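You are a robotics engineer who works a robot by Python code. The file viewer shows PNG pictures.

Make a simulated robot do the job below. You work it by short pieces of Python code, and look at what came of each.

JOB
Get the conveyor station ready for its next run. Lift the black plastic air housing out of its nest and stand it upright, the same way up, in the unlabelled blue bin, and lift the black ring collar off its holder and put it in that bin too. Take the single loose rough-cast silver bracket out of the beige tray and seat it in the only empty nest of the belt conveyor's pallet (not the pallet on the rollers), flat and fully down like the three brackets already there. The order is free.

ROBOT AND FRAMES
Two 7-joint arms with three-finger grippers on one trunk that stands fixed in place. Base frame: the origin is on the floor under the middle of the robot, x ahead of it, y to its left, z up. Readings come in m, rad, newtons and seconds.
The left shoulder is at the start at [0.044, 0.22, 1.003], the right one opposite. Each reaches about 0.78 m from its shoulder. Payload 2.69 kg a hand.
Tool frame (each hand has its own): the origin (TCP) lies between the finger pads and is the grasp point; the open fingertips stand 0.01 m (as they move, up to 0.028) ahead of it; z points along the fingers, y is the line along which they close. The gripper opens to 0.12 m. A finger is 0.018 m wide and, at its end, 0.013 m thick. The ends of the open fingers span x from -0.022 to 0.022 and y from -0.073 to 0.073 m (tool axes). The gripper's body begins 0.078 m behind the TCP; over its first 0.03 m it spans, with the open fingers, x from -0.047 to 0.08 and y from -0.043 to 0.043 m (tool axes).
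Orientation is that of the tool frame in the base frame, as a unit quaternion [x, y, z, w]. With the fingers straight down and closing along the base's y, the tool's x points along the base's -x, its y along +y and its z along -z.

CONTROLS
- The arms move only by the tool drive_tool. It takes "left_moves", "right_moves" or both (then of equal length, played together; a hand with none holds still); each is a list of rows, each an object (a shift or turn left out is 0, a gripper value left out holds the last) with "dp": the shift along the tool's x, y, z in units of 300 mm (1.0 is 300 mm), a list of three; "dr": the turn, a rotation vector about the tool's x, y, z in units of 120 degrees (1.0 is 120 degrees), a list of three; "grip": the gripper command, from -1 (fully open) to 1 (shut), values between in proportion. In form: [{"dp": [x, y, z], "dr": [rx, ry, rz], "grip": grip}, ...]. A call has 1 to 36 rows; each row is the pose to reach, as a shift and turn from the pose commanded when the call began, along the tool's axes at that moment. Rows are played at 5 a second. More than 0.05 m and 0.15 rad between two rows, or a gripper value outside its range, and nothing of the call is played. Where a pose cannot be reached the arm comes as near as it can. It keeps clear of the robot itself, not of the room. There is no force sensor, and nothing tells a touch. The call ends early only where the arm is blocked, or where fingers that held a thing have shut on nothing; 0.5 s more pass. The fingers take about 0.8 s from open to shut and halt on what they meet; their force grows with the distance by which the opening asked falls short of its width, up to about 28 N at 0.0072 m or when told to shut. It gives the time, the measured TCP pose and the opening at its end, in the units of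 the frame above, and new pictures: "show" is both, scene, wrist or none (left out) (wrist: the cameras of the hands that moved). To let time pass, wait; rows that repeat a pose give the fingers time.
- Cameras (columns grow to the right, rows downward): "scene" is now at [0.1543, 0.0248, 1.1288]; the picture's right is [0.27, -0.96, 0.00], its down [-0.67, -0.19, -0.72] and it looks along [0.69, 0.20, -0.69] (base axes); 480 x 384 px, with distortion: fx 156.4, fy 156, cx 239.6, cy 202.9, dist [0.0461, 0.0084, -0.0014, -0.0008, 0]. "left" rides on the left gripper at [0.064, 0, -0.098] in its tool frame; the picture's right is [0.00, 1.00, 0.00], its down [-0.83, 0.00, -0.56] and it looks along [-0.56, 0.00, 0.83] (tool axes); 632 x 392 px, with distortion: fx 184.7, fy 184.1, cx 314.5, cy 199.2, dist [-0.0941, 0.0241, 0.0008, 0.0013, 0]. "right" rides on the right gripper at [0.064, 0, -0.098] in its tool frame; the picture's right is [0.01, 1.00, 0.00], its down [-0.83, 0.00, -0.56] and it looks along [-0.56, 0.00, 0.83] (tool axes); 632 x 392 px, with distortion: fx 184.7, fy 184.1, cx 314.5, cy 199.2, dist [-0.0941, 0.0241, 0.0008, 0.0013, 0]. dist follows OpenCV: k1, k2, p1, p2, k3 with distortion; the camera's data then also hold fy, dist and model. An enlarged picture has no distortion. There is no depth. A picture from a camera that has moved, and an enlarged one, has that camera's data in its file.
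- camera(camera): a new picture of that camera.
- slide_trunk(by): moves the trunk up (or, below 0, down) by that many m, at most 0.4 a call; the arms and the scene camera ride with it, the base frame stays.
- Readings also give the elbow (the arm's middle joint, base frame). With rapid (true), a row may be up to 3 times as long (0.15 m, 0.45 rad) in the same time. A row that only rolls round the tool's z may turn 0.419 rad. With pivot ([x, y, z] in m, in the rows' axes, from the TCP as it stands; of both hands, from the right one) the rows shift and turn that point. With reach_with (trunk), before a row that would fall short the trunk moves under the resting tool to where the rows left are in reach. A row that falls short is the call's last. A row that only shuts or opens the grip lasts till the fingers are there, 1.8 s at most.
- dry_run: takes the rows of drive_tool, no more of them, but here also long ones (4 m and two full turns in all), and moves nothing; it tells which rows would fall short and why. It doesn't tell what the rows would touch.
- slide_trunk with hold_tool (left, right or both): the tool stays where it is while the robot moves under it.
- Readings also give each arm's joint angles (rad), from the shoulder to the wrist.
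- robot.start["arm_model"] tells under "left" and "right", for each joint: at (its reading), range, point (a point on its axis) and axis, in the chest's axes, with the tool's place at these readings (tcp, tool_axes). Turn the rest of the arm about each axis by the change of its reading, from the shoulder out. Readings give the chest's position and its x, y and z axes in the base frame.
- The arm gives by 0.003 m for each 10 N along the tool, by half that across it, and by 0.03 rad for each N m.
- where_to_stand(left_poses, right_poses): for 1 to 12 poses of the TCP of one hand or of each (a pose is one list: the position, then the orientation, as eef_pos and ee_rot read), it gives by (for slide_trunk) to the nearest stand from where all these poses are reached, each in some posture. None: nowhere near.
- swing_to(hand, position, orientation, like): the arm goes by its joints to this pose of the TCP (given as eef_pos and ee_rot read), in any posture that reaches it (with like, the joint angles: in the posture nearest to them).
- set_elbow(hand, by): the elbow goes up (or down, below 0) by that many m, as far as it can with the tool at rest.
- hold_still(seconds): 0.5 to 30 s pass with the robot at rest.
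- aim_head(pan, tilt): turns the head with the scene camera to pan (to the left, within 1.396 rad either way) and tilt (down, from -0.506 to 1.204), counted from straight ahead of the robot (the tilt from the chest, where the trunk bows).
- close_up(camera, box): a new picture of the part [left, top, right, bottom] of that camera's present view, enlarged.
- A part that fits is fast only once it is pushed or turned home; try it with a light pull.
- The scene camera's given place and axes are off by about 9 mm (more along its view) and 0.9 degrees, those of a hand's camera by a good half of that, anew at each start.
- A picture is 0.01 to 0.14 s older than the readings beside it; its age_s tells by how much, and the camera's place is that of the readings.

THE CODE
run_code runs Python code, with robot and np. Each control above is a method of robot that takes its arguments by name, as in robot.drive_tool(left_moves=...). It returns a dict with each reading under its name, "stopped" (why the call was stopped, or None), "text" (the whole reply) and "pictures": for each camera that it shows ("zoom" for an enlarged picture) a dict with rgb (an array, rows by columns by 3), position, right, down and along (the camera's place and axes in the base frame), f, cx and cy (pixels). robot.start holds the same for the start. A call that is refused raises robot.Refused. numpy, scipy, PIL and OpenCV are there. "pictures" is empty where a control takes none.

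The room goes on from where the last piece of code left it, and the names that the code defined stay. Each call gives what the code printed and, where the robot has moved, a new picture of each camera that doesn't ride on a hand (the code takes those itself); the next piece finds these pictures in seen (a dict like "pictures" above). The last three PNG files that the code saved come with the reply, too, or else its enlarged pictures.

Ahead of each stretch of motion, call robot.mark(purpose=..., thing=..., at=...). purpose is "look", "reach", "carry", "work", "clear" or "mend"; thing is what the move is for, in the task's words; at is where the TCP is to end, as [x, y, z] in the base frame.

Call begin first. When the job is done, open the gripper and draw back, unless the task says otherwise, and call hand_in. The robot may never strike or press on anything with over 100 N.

Request:
begin()

```text
The code runs in /workdir/runs/start0.
time_s: 0.0
left_eef_pos: [0.3842, 0.3489, 1.0992]
left_ee_rot: [0.0, 1.0, -0.001, 0.0]
left_opening: 0.1202
left_joint angles: [2.96, -0.297, -1.161, 1.286, 0.663, -1.803, -0.897]
left_elbow: [0.2096, 0.159, 1.2351]
right_eef_pos: [0.4651, -0.3836, 1.0998]
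right_ee_rot: [0.001, 1.0, -0.001, -0.001]
right_opening: 0.12
right_joint angles: [2.805, 0.093, -0.852, 0.583, 0.511, -1.923, -0.548]
right_elbow: [0.2525, -0.2685, 1.2052]
trunk travel left (down, up): [-0.371, 0.067]
chest position: [0.0249, -0.0004, 1.0102]
chest axes: [[0.922, -0.0004, -0.3872], [0.0004, 1.0, 0.0], [0.3872, -0.0002, 0.922]]
head pan, tilt: [0.276, 0.766]
at 0 s; pictures: scene
```

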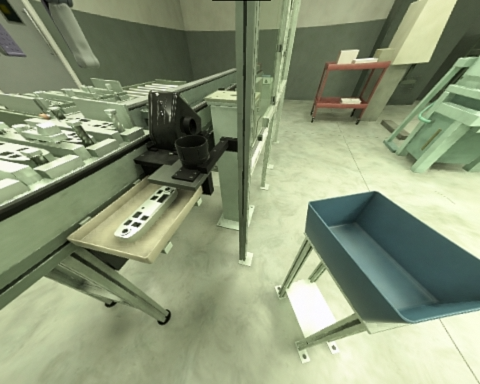

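```python
from PIL import Image
import json
s=robot.start
print({k:(v if k!='pictures' else list(v)) for k,v in s.items()})
def save(p,name,scale=1):
    im=Image.fromarray(np.asarray(p['rgb']).astype(np.uint8))
    if scale!=1: im=im.resize((int(im.width*scale),int(im.height*scale)),Image.LANCZOS)
    im.save(name)
r=robot.camera(camera='scene'); save(r['pictures']['scene'],'s0.png',2.5)
print({k:v for k,v in r['pictures']['scene'].items() if k!='rgb'})
r=robot.camera(camera='left'); save(r['pictures']['left'],'l0.png',2)
r=robot.camera(camera='right'); save(r['pictures']['right'],'r0.png',2)
```

```text
{'stopped': None, 'text': 'time_s: 0.0\nleft_eef_pos: [0.3842, 0.3489, 1.0992]\nleft_ee_rot: [0.0, 1.0, -0.001, 0.0]\nleft_opening: 0.1202\nleft_joint angles: [2.96, -0.297, -1.161, 1.286, 0.663, -1.803, -0.897]\nleft_elbow: [0.2096, 0.159, 1.2351]\nright_eef_pos: [0.4651, -0.3836, 1.0998]\nright_ee_rot: [0.001, 1.0, -0.001, -0.001]\nright_opening: 0.12\nright_joint angles: [2.805, 0.093, -0.852, 0.583, 0.511, -1.923, -0.548]\nright_elbow: [0.2525, -0.2685, 1.2052]\ntrunk travel left (down, up): [-0.371, 0.067]\nchest position: [0.0249, -0.0004, 1.0102]\nchest axes: [[0.922, -0.0004, -0.3872], [0.0004, 1.0, 0.0], [0.3872, -0.0002, 0.922]]\nhead pan, tilt: [0.276, 0.766]', 'time_s': 0.0, 'left_eef_pos': [0.3842, 0.3489, 1.0992], 'left_ee_rot': [0.0, 1.0, -0.001, 0.0], 'left_opening': 0.1202, 'left_joint angles': [2.96, -0.297, -1.161, 1.286, 0.663, -1.803, -0.897], 'left_elbow': [0.2096, 0.159, 1.2351], 'right_eef_pos': [0.4651, -0.3836, 1.0998], 'right_ee_rot': [0.001, 1.0, -0.001, -0.001], 'right_opening': 0.12, 'right_joint angles': [2.805, 0.093, -0.852, 0.583, 0.511, -1.923, -0.548], 'right_elbow': [0.2525, -0.2685, 1.2052], 'trunk travel left (down, up)': [-0.371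, 0.067], 'chest position': [0.0249, -0.0004, 1.0102], 'chest axes': [[0.922, -0.0004, -0.3872], [0.0004, 1.0, 0.0], [0.3872, -0.0002, 0.922]], 'head pan, tilt': [0.276, 0.766], 'pictures': ['scene', 'right', 'left'], 'arm_model': {'left': {'at': [2.96008, -0.29653, -1.16082, 1.28718, 0.66375, -1.8024, -0.8971], 'range': [[-1.15192, 2.96706], [-0.40143, 2.56563], [-2.56563, 2.56563], [0.03491, 2.51327], [-2.86234, 2.86234], [-2.00713, 2.00713], [-3.00197, 3.00197]], 'point': [[0.02, 0.1542, 0.0], [0.02, 0.2202, 0.0], [0.0351, 0.1947, 0.0822], [0.0828, 0.1599, 0.2793], [0.1245, 0.2104, 0.3419], [0.2106, 0.3494, 0.4236], [0.2319, 0.3494, 0.3729]], 'axis': [[0.0, -1.0, 0.0], [-0.9836, 0.0, 0.1806], [-0.1727, 0.2923, -0.9406], [-0.881, 0.3812, 0.2802], [-0.4712, -0.7603, -0.4472], [0.7202, -0.6243, 0.3026], [-0.3874, -0.0002, 0.9219]], 'slides': [False, False, False, False, False, False, False], 'tcp': [0.296, 0.3494, 0.2204], 'tool_axes': [[-0.9219, 0.0006, -0.3874], [0.0005, 1.0, 0.0004], [0.3874, 0.0002, -0.9219]]}, 'right': {'at': [2.80422, 0.09303, -0.85224, 0.58242, 0.51173, -1.92318, -0.54856], 'range': [[-1.15192, 2.96706], [-0.40143, 2.56563], [-2.56563, 2.56563], [0.03491, 2.51327], [-2.86234, 2.86234], [-2.00713, 2.00713], [-3.00197, 3.00197]], 'point': [[0.02, -0.1542, 0.0], [0.02, -0.2202, 0.0], [0.0488, -0.2284, 0.0821], [0.1329, -0.2685, 0.2656], [0.1759, -0.2944, 0.341], [0.2863, -0.3839, 0.4558], [0.3076, -0.3839, 0.4051]], 'axis': [[0.0, -1.0, 0.0], [0.9436, 0.0, -0.331], [0.3296, -0.093, 0.9395], [0.7305, 0.6555, -0.1914], [0.6042, -0.4899, 0.6284], [-0.4811, -0.853, -0.2023], [0.3876, 0.0, -0.9218]], 'slides': [False, False, False, False, False, False, False], 'tcp': [0.3718, -0.3839, 0.2527], 'tool_axes': [[-0.9218, 0.0005, -0.3876], [0.0005, 1.0, 0.0002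], [0.3876, 0.0, -0.9218]]}}}
{'position': array([0.1543, 0.0248, 1.1288]), 'right': array([ 0.2713, -0.9625,  0.    ]), 'down': array([-0.6673, -0.1881, -0.7207]), 'along': array([ 0.6936,  0.1955, -0.6933]), 'f': 156.4, 'cx': 239.6, 'cy': 202.9, 'fy': 156.0, 'dist': array([ 0.0461,  0.0084, -0.0014, -0.0008,  0.    ]), 'model': 'radial', 'age_s': 0.018}
at 0 s; pictures: s0.png, l0.png, r0.png
```

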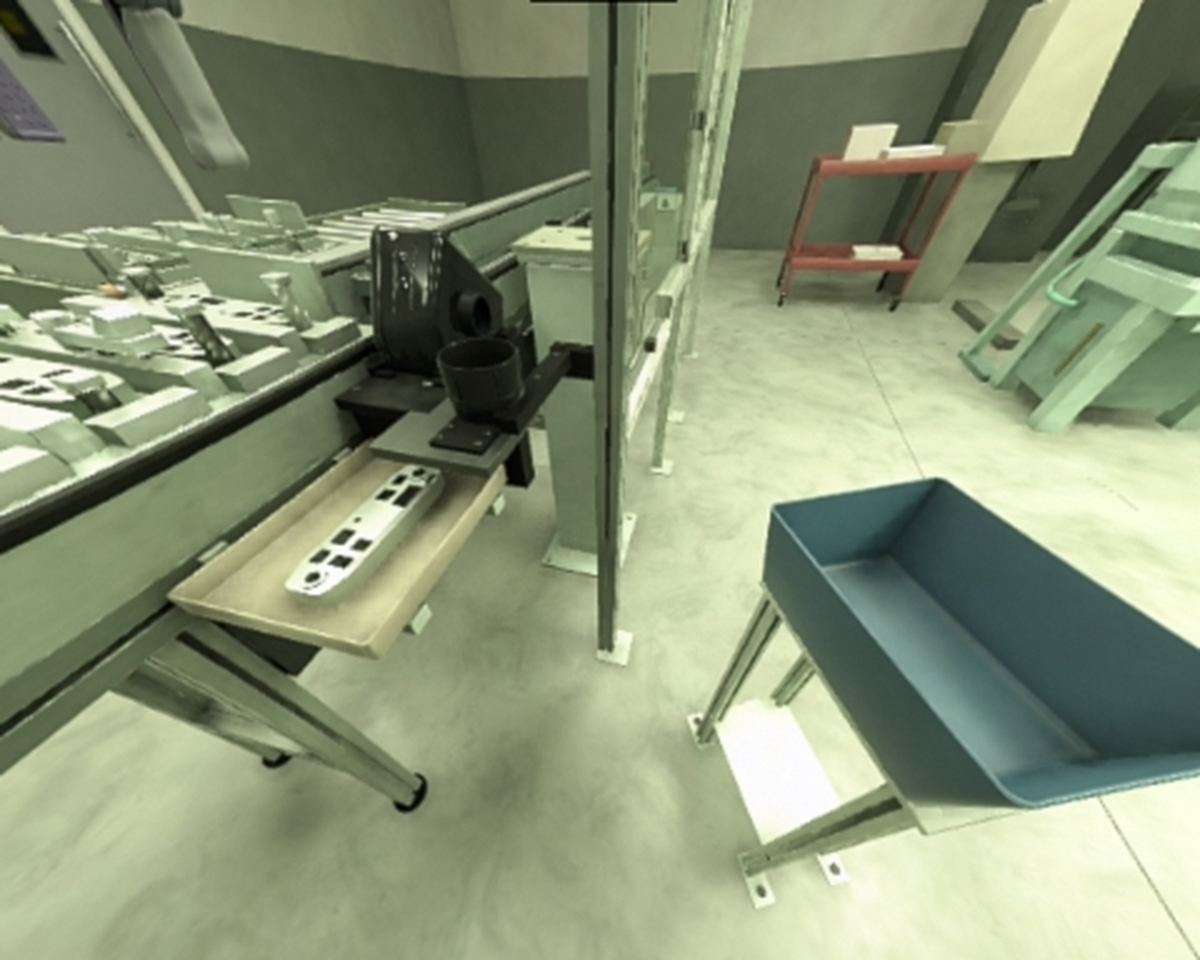

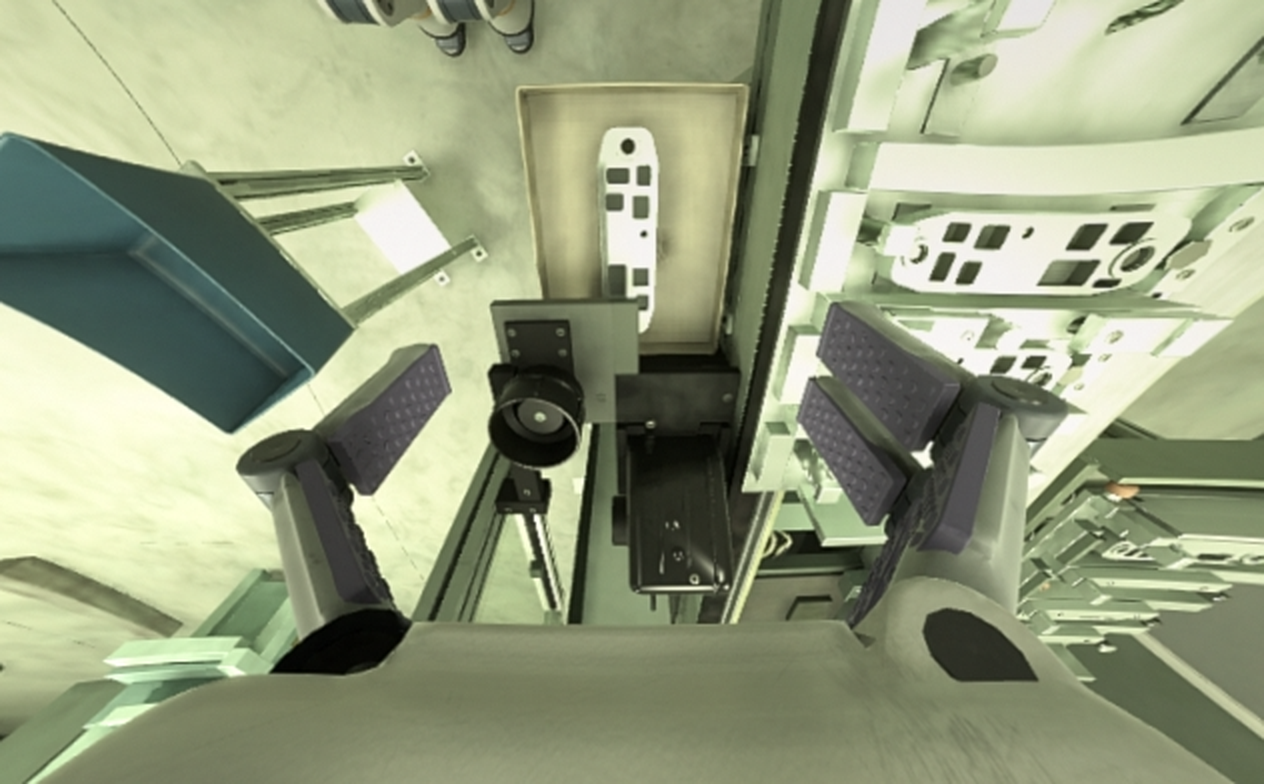

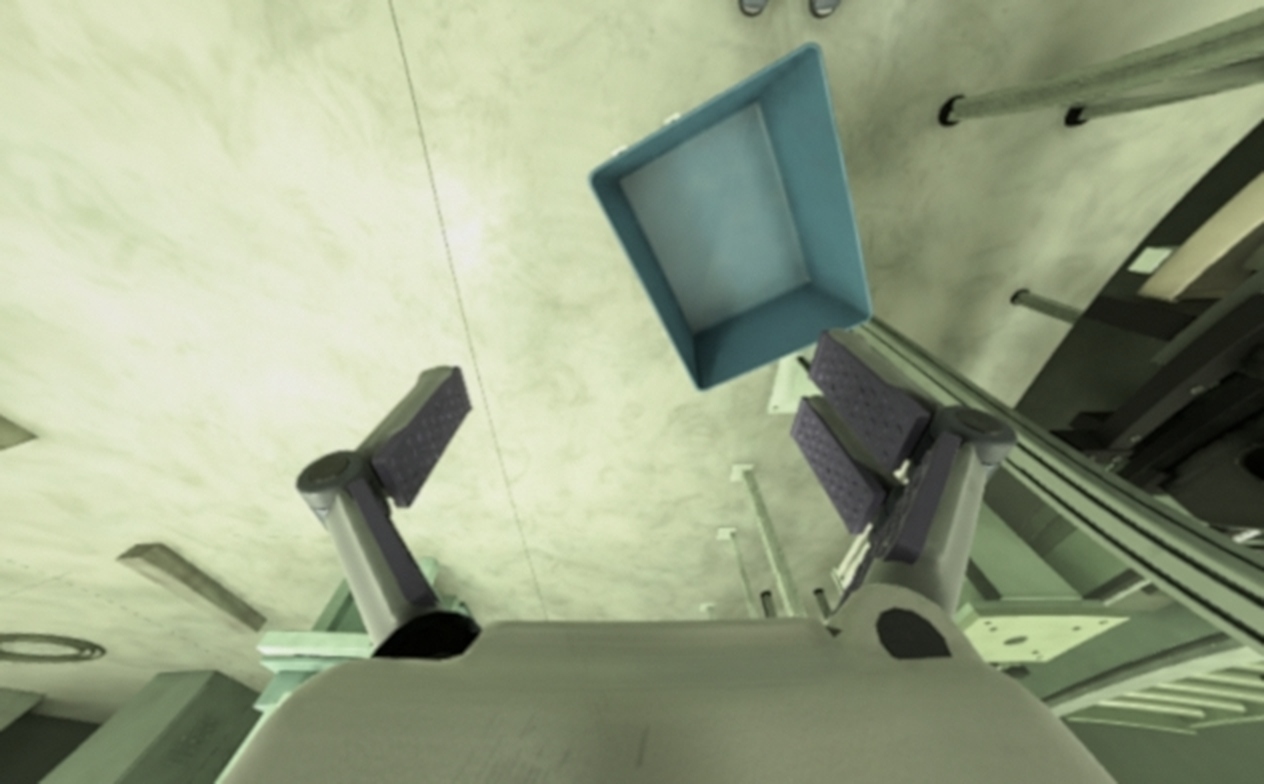

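```python
import cv2
from scipy.spatial.transform import Rotation as Rot
P={}
P['s0']=robot.camera(camera='scene')['pictures']['scene']
P['l0']=robot.camera(camera='left')['pictures']['left']
P['r0']=robot.camera(camera='right')['pictures']['right']
def zoom(cam,box,name):
    r=robot.close_up(camera=cam,box=box); p=r['pictures']['zoom']; P[name]=p; save(p,name+'.png'); 
    print(name,p['rgb'].shape,{k:v for k,v in p.items() if k!='rgb'})
    return p
zoom('scene',[120,70,250,200],'sz1')
zoom('left',[220,140,400,320],'lz1')
zoom('left',[400,0,632,200],'lz2')
```

```text
sz1 (384, 480, 3) {'position': array([0.1543, 0.0248, 1.1288]), 'right': array([ 0.2713, -0.9625,  0.    ]), 'down': array([-0.6673, -0.1881, -0.7207]), 'along': array([ 0.6936,  0.1955, -0.6933]), 'f': 478.1, 'cx': 401.5, 'cy': 392.2, 'age_s': 0.018}
lz1 (389, 632, 3) {'position': array([0.3197, 0.3499, 1.1979]), 'right': array([5.e-03, 1.e+00, 5.e-04]), 'down': array([ 0.8313, -0.0044,  0.5558]), 'along': array([ 0.5558, -0.0025, -0.8314]), 'f': 377.8, 'cx': 326.8, 'cy': 126.1, 'age_s': 0.038}
lz2 (389, 632, 3) {'position': array([0.3197, 0.3499, 1.1979]), 'right': array([5.e-03, 1.e+00, 5.e-04]), 'down': array([ 0.8313, -0.0044,  0.5558]), 'along': array([ 0.5558, -0.0025, -0.8314]), 'f': 325.6, 'cx': -54.0, 'cy': 388.0, 'age_s': 0.038}
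at 0 s; pictures: sz1.png, lz1.png, lz2.png
```

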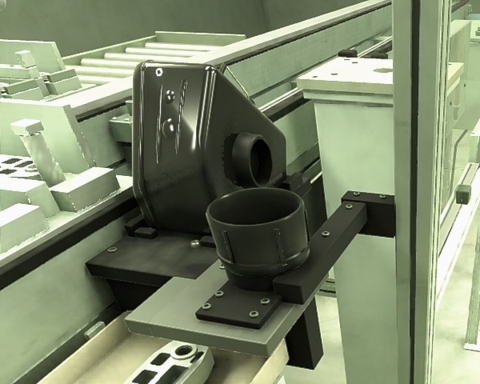

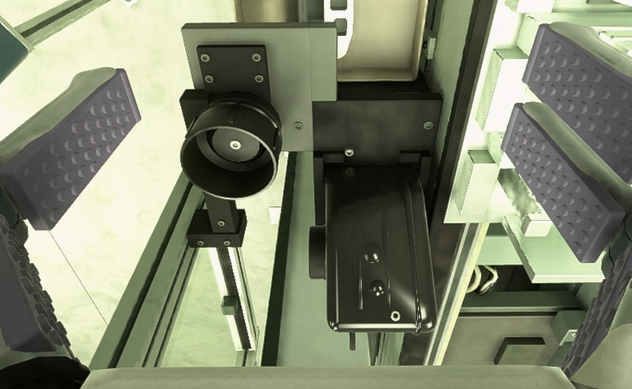

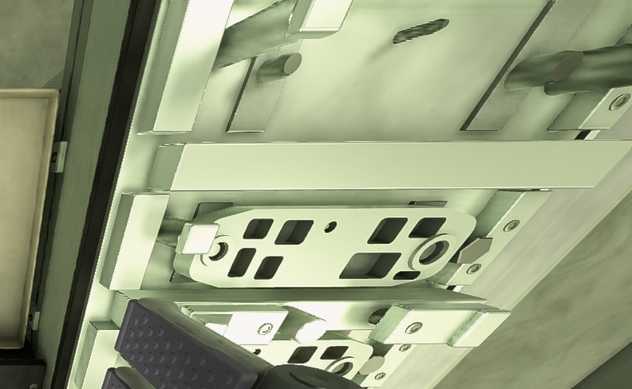

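```python
zoom('scene',[140,80,220,160],'sz2')
zoom('scene',[160,125,225,190],'sz3')
zoom('scene',[100,170,190,250],'sz4')
zoom('scene',[290,170,480,340],'sz5')
robot.mark(purpose='look',thing="belt conveyor's pallet",at=[0.3842,0.3489,1.0992])
r=robot.aim_head(pan=1.2,tilt=0.6)
print(r['text'])
P['s1']=r['pictures']['scene']; save(P['s1'],'s1.png',2.5)
print({k:v for k,v in P['s1'].items() if k!='rgb'})
```

```text
sz2 (384, 480, 3) {'position': array([0.1543, 0.0248, 1.1288]), 'right': array([ 0.2713, -0.9625,  0.    ]), 'down': array([-0.6673, -0.1881, -0.7207]), 'along': array([ 0.6936,  0.1955, -0.6933]), 'f': 776.8, 'cx': 528.1, 'cy': 591.7, 'age_s': 0.018}
sz3 (384, 480, 3) {'position': array([0.1543, 0.0248, 1.1288]), 'right': array([ 0.2713, -0.9625,  0.    ]), 'down': array([-0.6673, -0.1881, -0.7207]), 'along': array([ 0.6936,  0.1955, -0.6933]), 'f': 933.6, 'cx': 517.1, 'cy': 459.6, 'age_s': 0.018}
sz4 (384, 480, 3) {'position': array([0.1543, 0.0248, 1.1288]), 'right': array([ 0.2713, -0.9625,  0.    ]), 'down': array([-0.6673, -0.1881, -0.7207]), 'along': array([ 0.6936,  0.1955, -0.6933]), 'f': 755.5, 'cx': 682.7, 'cy': 157.7, 'age_s': 0.018}
sz5 (384, 480, 3) {'position': array([0.1543, 0.0248, 1.1288]), 'right': array([ 0.2713, -0.9625,  0.    ]), 'down': array([-0.6673, -0.1881, -0.7207]), 'along': array([ 0.6936,  0.1955, -0.6933]), 'f': 363.8, 'cx': -63.0, 'cy': 76.1, 'age_s': 0.018}
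time_s: 1.6
left_eef_pos: [0.3842, 0.3489, 1.0992]
left_ee_rot: [0.0, 1.0, -0.001, 0.0]
left_opening: 0.1202
left_joint angles: [2.96, -0.297, -1.161, 1.286, 0.663, -1.803, -0.897]
left_elbow: [0.2096, 0.159, 1.2351]
right_eef_pos: [0.4652, -0.3834, 1.0997]
right_ee_rot: [0.001, 1.0, -0.001, -0.001]
right_opening: 0.12
right_joint angles: [2.805, 0.093, -0.852, 0.583, 0.511, -1.923, -0.548]
right_elbow: [0.2511, -0.2676, 1.202]
trunk travel left (down, up): [-0.371, 0.067]
chest position: [0.0249, -0.0004, 1.0102]
chest axes: [[0.922, 0.0, -0.3872], [0.0, 1.0, 0.0], [0.3872, 0.0, 0.922]]
head pan, tilt: [1.199, 0.6]
{'position': array([0.1023, 0.0921, 1.1445]), 'right': array([ 0.9316, -0.3635,  0.    ]), 'down': array([-0.2056, -0.527 , -0.8246]), 'along': array([ 0.2997,  0.7682, -0.5657]), 'f': 156.4, 'cx': 239.6, 'cy': 202.9, 'fy': 156.0, 'dist': array([ 0.0461,  0.0084, -0.0014, -0.0008,  0.    ]), 'model': 'radial', 'age_s': 0.037}
at 2 s; pictures: scene, sz4.png, sz5.png, s1.png
```

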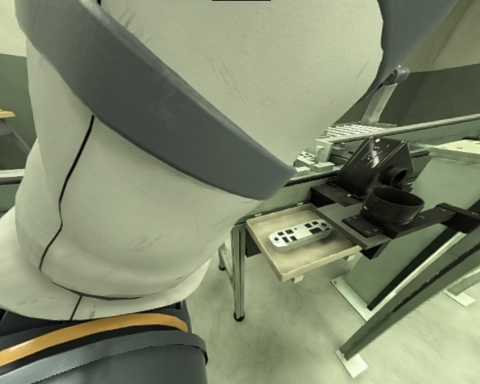

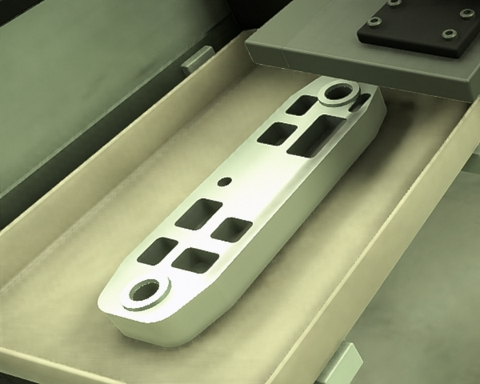

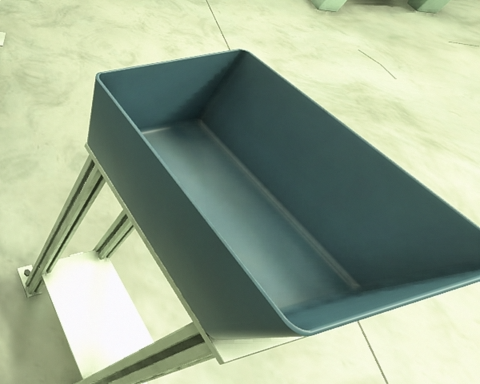

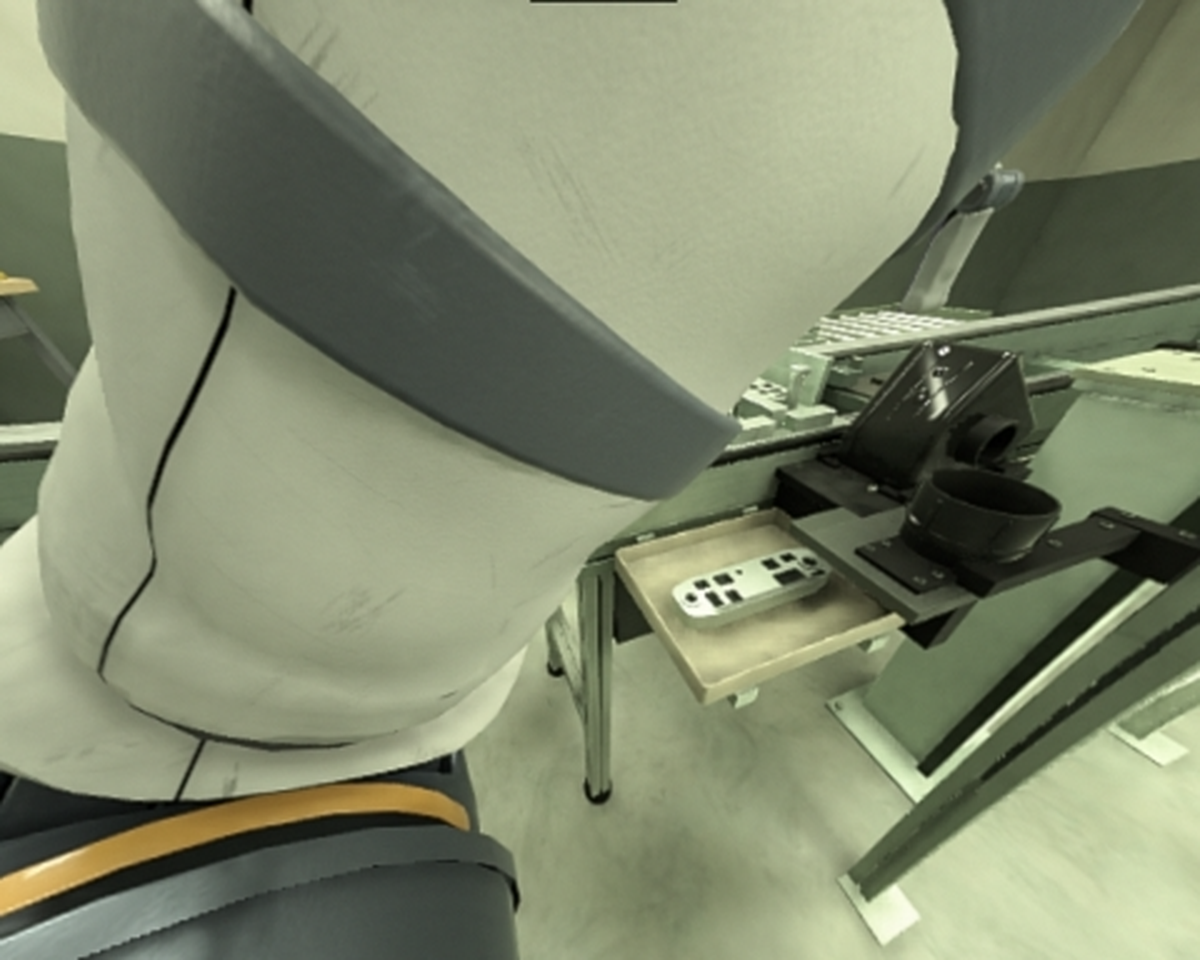

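```python
zoom('scene',[320,125,440,240],'s1z1')
zoom('scene',[240,195,370,290],'s1z2')
def montage(names,out,scale=2):
    ims=[Image.fromarray(P[n]['rgb'].astype(np.uint8)) for n in names]
    ims=[im.resize((int(im.width*scale),int(im.height*scale)),Image.LANCZOS) for im in ims]
    W=sum(i.width for i in ims);H=max(i.height for i in ims)
    o=Image.new('RGB',(W,H));x=0
    for i in ims:o.paste(i,(x,0));x+=i.width
    o.save(out)
def bright(name,out=None,scale=2,g=0.6):
    a=(255*(P[name]['rgb']/255.)**g).astype(np.uint8)
    im=Image.fromarray(a); im=im.resize((int(im.width*scale),int(im.height*scale)),Image.LANCZOS); im.save(out or name+'_b.png')
bright('s1z1');bright('sz2');bright('sz3')
```

```text
s1z1 (384, 480, 3) {'position': array([0.1023, 0.0921, 1.1445]), 'right': array([ 0.9316, -0.3635,  0.    ]), 'down': array([-0.2056, -0.527 , -0.8246]), 'along': array([ 0.2997,  0.7682, -0.5657]), 'f': 532.1, 'cx': -209.3, 'cy': 258.7, 'age_s': 0.037}
s1z2 (384, 480, 3) {'position': array([0.1023, 0.0921, 1.1445]), 'right': array([ 0.9316, -0.3635,  0.    ]), 'down': array([-0.2056, -0.527 , -0.8246]), 'along': array([ 0.2997,  0.7682, -0.5657]), 'f': 595.8, 'cx': -1.6, 'cy': 42.7, 'age_s': 0.037}
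at 2 s; pictures: s1z1_b.png, sz2_b.png, sz3_b.png
```

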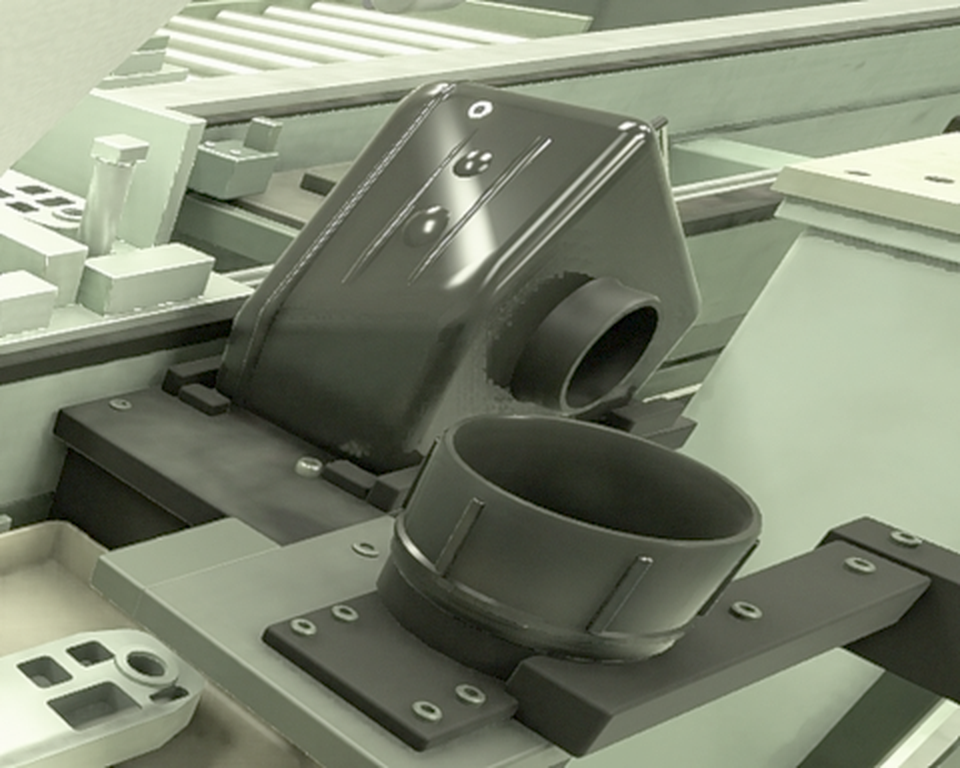

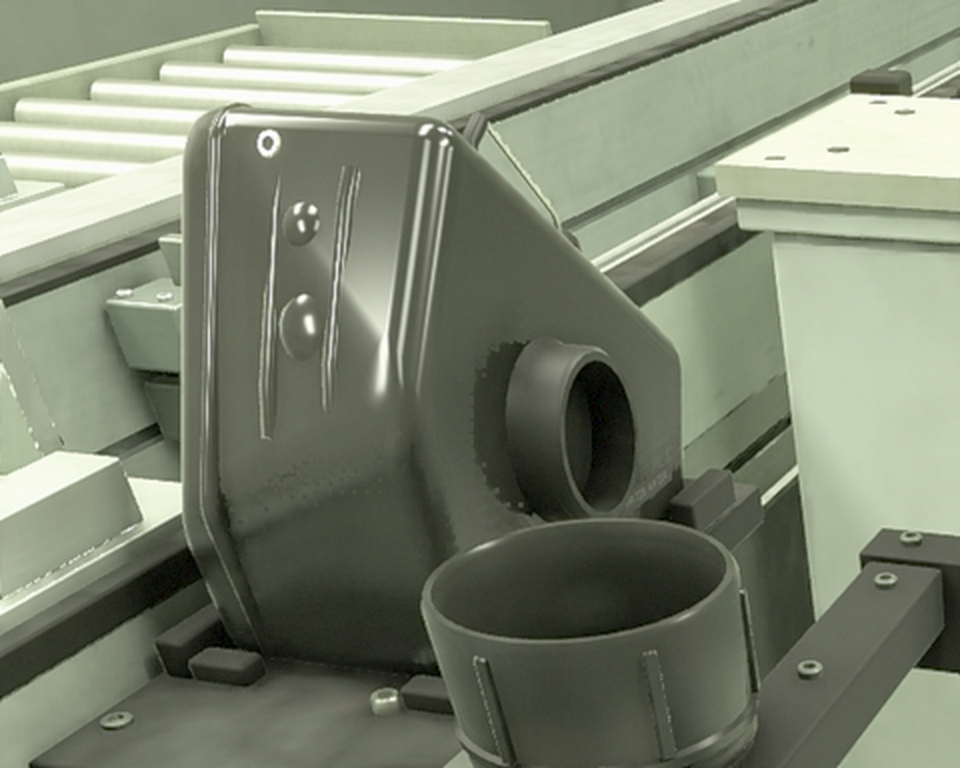

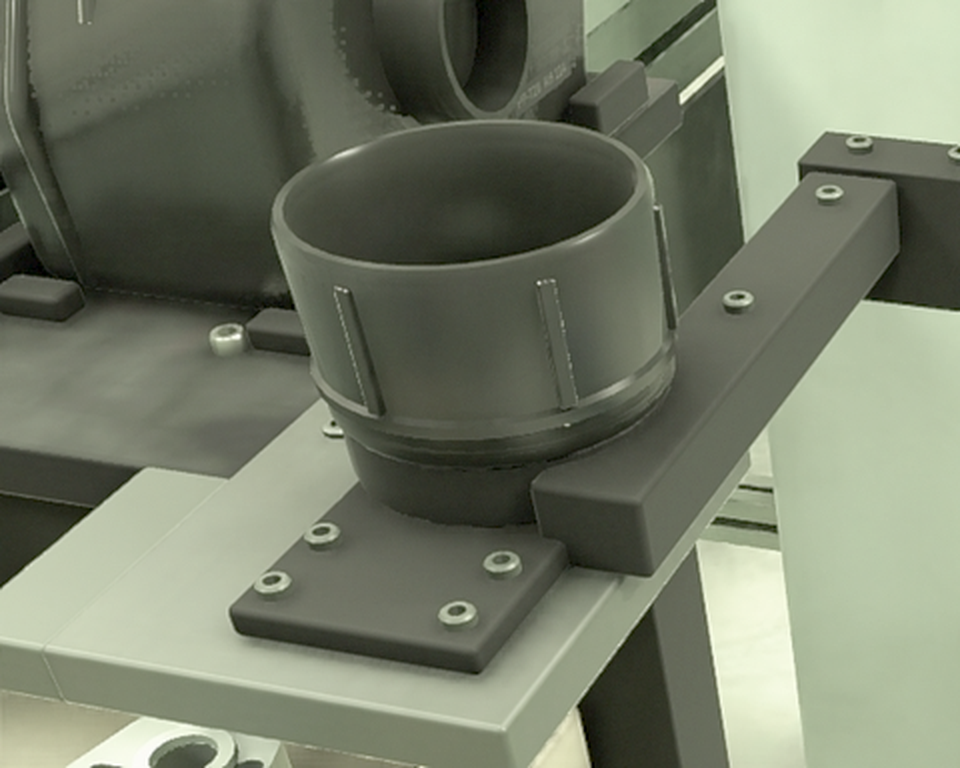

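```python
zoom('left',[225,150,330,245],'lz3')
zoom('left',[280,195,400,310],'lz4')
zoom('left',[255,35,380,185],'lz5')
bright('lz3');bright('lz4');bright('lz5',g=1)
def ray(p,u,v):
    if isinstance(p,str): p=P[p]
    if 'dist' in p:
        K=np.array([[p['f'],0,p['cx']],[0,p.get('fy',p['f']),p['cy']],[0,0,1]])
        xy=cv2.undistortPointsIter(np.array([[[u,v]]],float),K,np.array(p['dist']),None,None,(3,100,1e-9))[0,0]
    else: xy=np.array([(u-p['cx'])/p['f'],(v-p['cy'])/p['f']])
    d=np.array(p['along'])+xy[0]*np.array(p['right'])+xy[1]*np.array(p['down'])
    return np.array(p['position']),d/np.linalg.norm(d)
def proj(p,X):
    if isinstance(p,str): p=P[p]
    X=np.atleast_2d(X)-p['position']
    c=np.stack([X@p['right'],X@p['down'],X@p['along']],1)
    K=np.array([[p['f'],0,p['cx']],[0,p.get('fy',p['f']),p['cy']],[0,0,1]])
    return cv2.projectPoints(c,np.zeros(3),np.zeros(3),K,np.array(p.get('dist',np.zeros(5)),float))[0][:,0]
def tri(*obs,s=2):
    A=np.zeros((3,3));b=np.zeros(3);R=[]
    for n,u,v in obs:
        o,d=ray(n,(u+.5)/s-.5,(v+.5)/s-.5);M=np.eye(3)-np.outer(d,d);A+=M;b+=M@o;R.append((o,M))
    X=np.linalg.solve(A,b)
    return X.round(4),[round(float(np.linalg.norm(M@(X-o))),4) for o,M in R]
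def onz(n,u,v,z,s=2):
    o,d=ray(n,(u+.5)/s-.5,(v+.5)/s-.5); return (o+d*(z-o[2])/d[2]).round(4)
```

```text
lz3 (389, 632, 3) {'position': array([0.3197, 0.3499, 1.1979]), 'right': array([5.e-03, 1.e+00, 5.e-04]), 'down': array([ 0.8314, -0.0044,  0.5557]), 'along': array([ 0.5557, -0.0024, -0.8314]), 'f': 732.9, 'cx': 468.2, 'cy': 202.0, 'age_s': 0.024}
lz4 (389, 632, 3) {'position': array([0.3197, 0.3499, 1.1979]), 'right': array([5.e-03, 1.e+00, 5.e-04]), 'down': array([ 0.8314, -0.0044,  0.5557]), 'along': array([ 0.5557, -0.0024, -0.8314]), 'f': 594.5, 'cx': 229.3, 'cy': 13.9, 'age_s': 0.024}
lz5 (389, 632, 3) {'position': array([0.3197, 0.3499, 1.1979]), 'right': array([5.e-03, 1.e+00, 5.e-04]), 'down': array([ 0.8314, -0.0044,  0.5557]), 'along': array([ 0.5557, -0.0024, -0.8314]), 'f': 438.7, 'cx': 309.0, 'cy': 423.2, 'age_s': 0.024}
at 2 s; pictures: lz3_b.png, lz4_b.png, lz5_b.png
```

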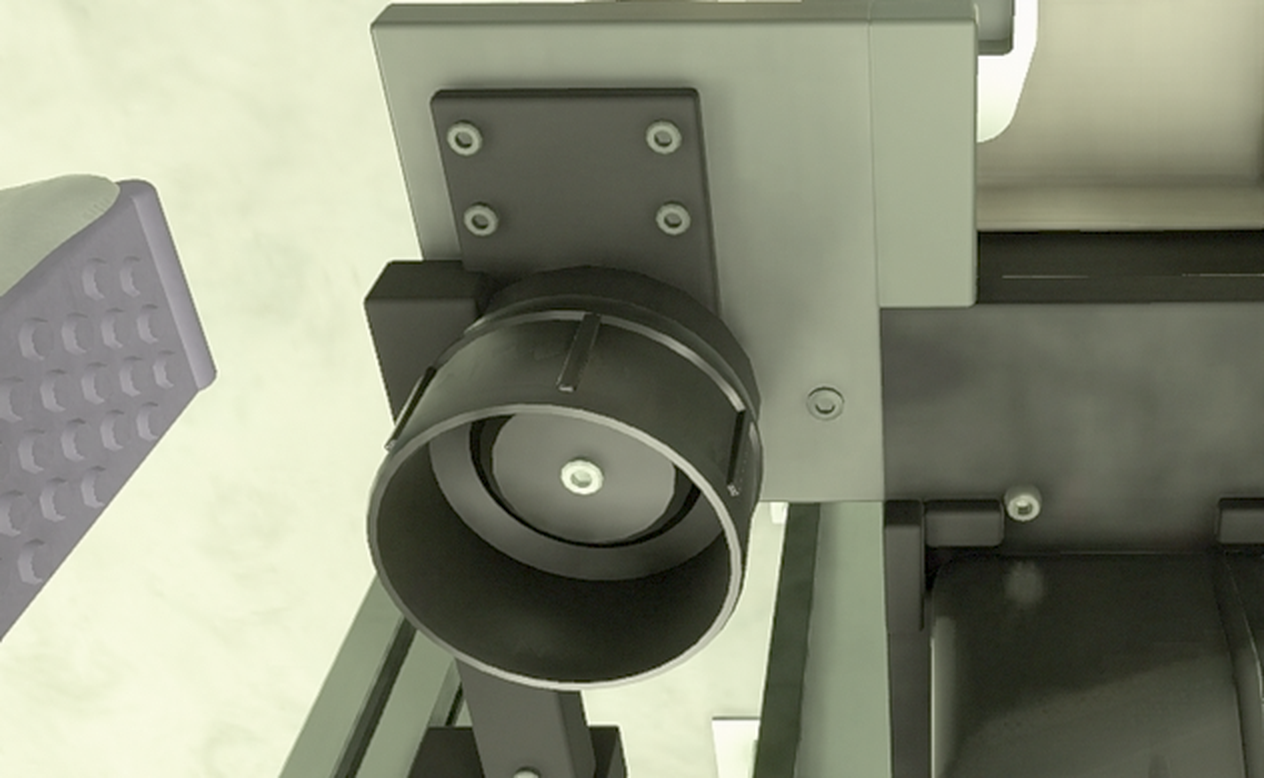

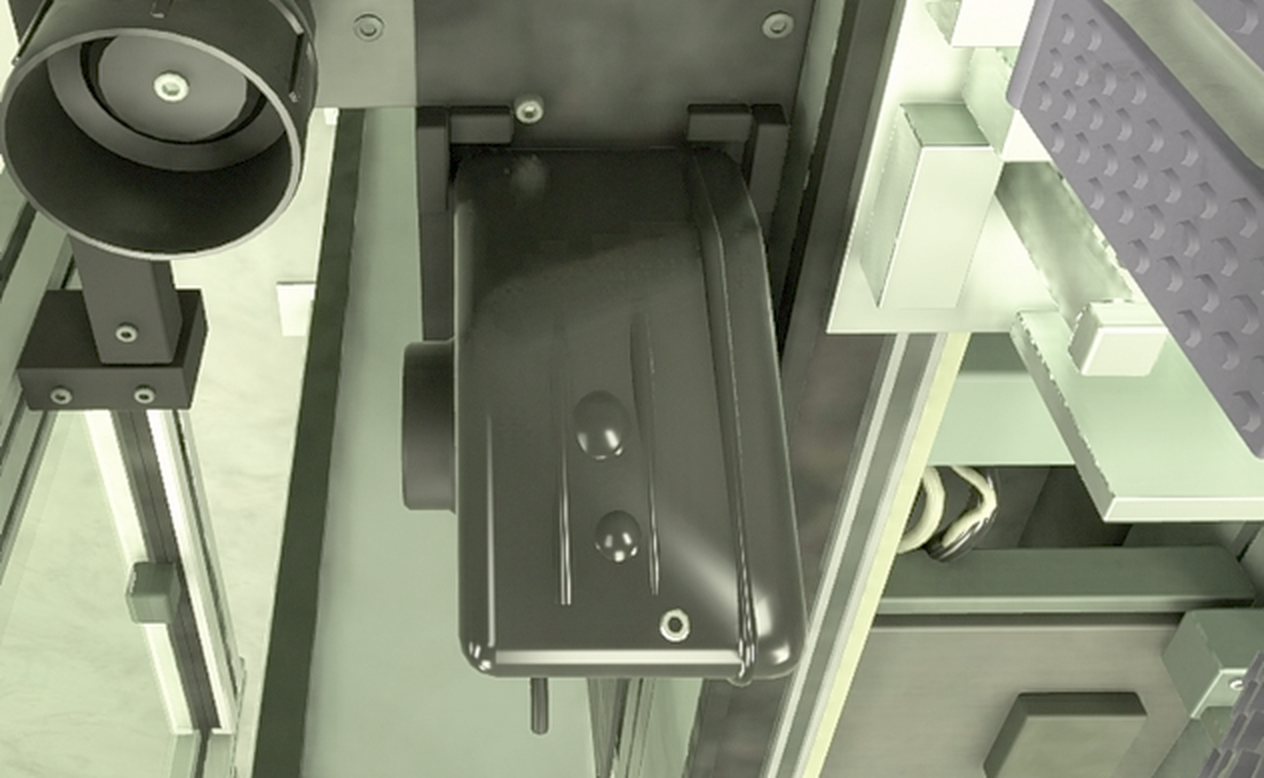

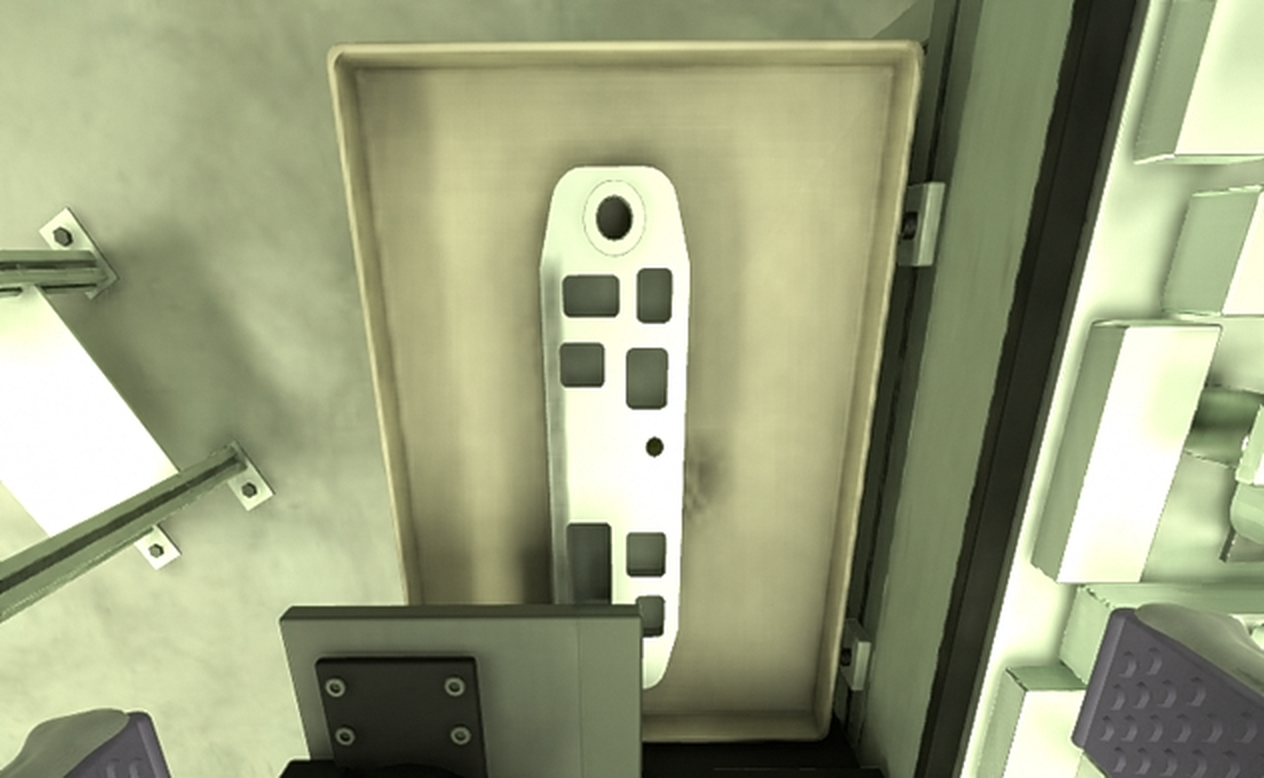

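```python
pts={
'scrA':[('lz3',463,138),('sz3',457,612),('s1z1',427,709)],
'scrB':[('lz3',663,137),('sz3',272,582),('s1z1',302,625)],
'scrC':[('lz3',481,219),('sz3',502,562),('s1z1',470,692)],
'scrD':[('lz3',673,218),('sz3',322,533),('s1z1',344,612)],
'ring':[('lz4',675,626),('sz2',268,143),('s1z1',480,109)],
'bolt':[('lz4',528,111),('sz2',385,697),('s1z1',309,463)],
'scrE':[('lz4',778,25),('sz2',116,718),('s1z1',121,403)],
'scrF':[('lz4',126,333),('sz2',885,578),('s1z1',859,564)],
'scrG':[('lz4',144,396),('sz2',911,537),('s1z1',906,538)],
'scrH':[('lz3',825,403),('s1z1',365,548)],
'pin':[('lz4',540,730),('sz2',479,116),('s1z1',662,120)],
}
for k,v in pts.items(): print(k,tri(*v))
bright('sz4',g=1);bright('s1z2',g=1)
```

```text
scrA (array([0.4554, 0.2377, 0.8894]), [0.0047, 0.0053, 0.0095])
scrB (array([0.4546, 0.2838, 0.8898]), [0.004, 0.0052, 0.0089])
scrC (array([0.4762, 0.2378, 0.8893]), [0.0051, 0.005, 0.0096])
scrD (array([0.4753, 0.2836, 0.89  ]), [0.0045, 0.0051, 0.0092])
ring (array([0.6249, 0.4002, 1.0296]), [0.0061, 0.0038, 0.0092])
bolt (array([0.5632, 0.3681, 0.8867]), [0.0041, 0.0045, 0.0084])
scrE (array([0.529 , 0.4465, 0.8857]), [0.0033, 0.0046, 0.0077])
scrF (array([0.6529, 0.2227, 0.9052]), [0.007, 0.0046, 0.01])
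scrG (array([0.6855, 0.2246, 0.907 ]), [0.0071, 0.0046, 0.0102])
scrH (array([0.5398, 0.3151, 0.8762]), [0.0063, 0.0063])
pin (array([0.6879, 0.3667, 1.0268]), [0.0075, 0.0042, 0.01])
at 2 s; pictures: sz4_b.png, s1z2_b.png
```

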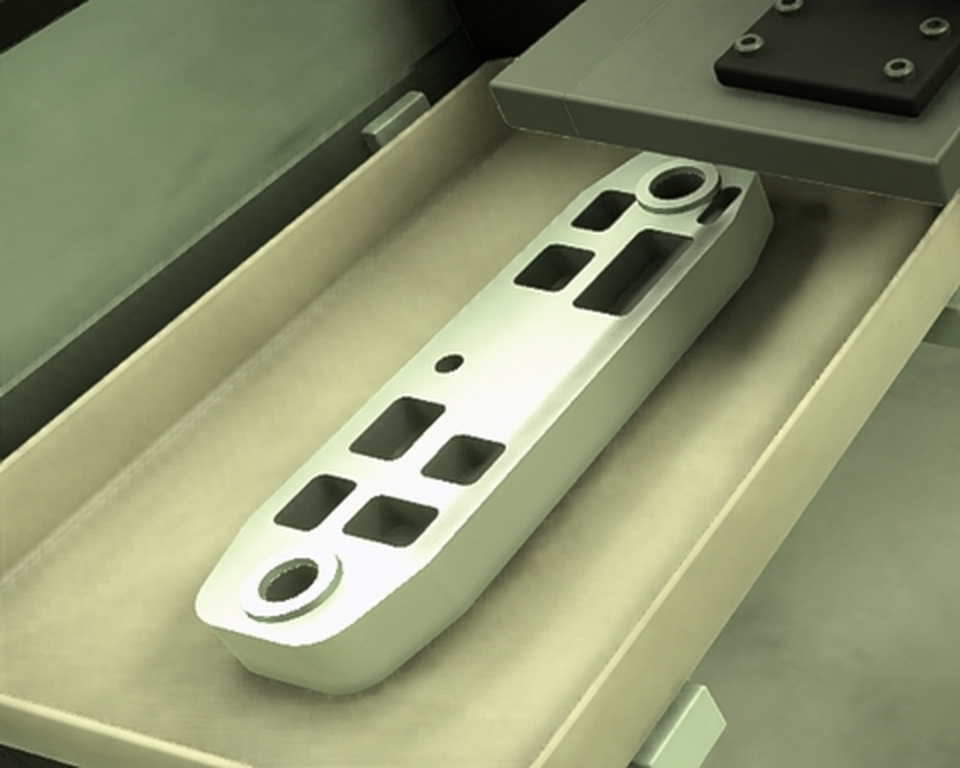

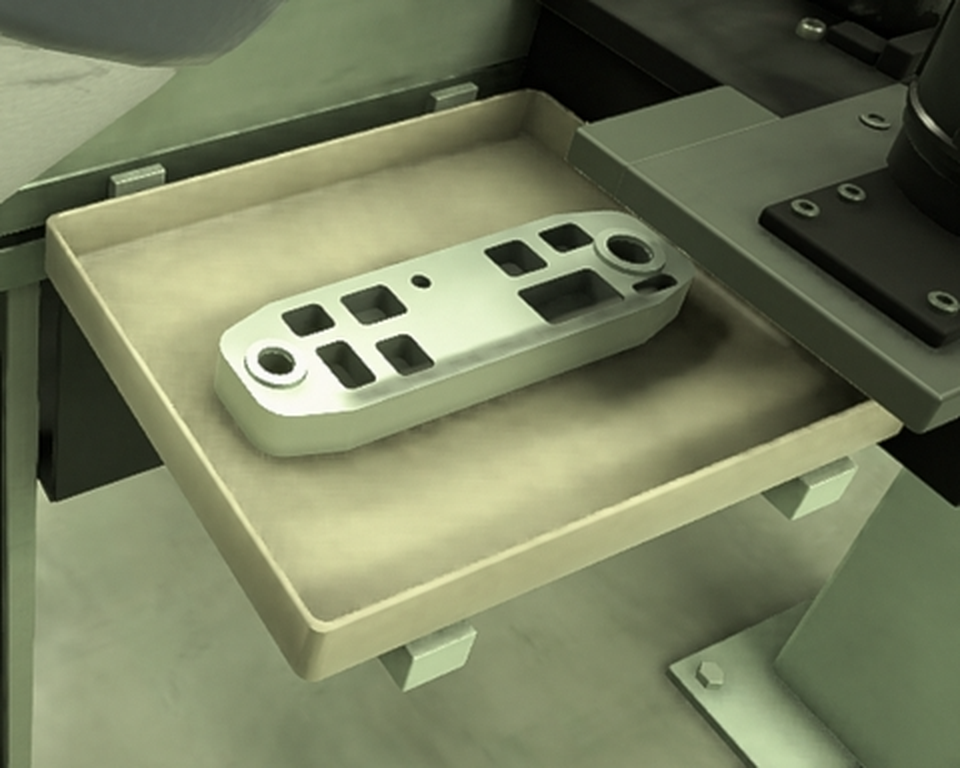

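```python
zoom('right',[280,10,450,205],'rz1')
zoom('left',[0,50,250,230],'lz6')
zoom('left',[420,80,632,170],'lz7')
bright('rz1',g=1);bright('lz6',g=.8);bright('sz5',g=.8)
```

```text
rz1 (389, 632, 3) {'position': array([ 0.4014, -0.3838,  1.1981]), 'right': array([-4.e-03,  1.e+00, -3.e-04]), 'down': array([0.8316, 0.0035, 0.5553]), 'along': array([ 0.5553,  0.0019, -0.8316]), 'f': 334.1, 'cx': 215.8, 'cy': 378.5, 'age_s': 0.018}
lz6 (389, 632, 3) {'position': array([0.3197, 0.3499, 1.1979]), 'right': array([5.e-03, 1.e+00, 5.e-04]), 'down': array([ 0.8314, -0.0044,  0.5557]), 'along': array([ 0.5557, -0.0024, -0.8314]), 'f': 360.7, 'cx': 705.2, 'cy': 323.9, 'age_s': 0.024}
lz7 (389, 632, 3) {'position': array([0.3197, 0.3499, 1.1979]), 'right': array([5.e-03, 1.e+00, 5.e-04]), 'down': array([ 0.8314, -0.0044,  0.5557]), 'along': array([ 0.5557, -0.0024, -0.8314]), 'f': 522.6, 'cx': -307.9, 'cy': 423.8, 'age_s': 0.024}
at 2 s; pictures: rz1_b.png, lz6_b.png, sz5_b.png
```

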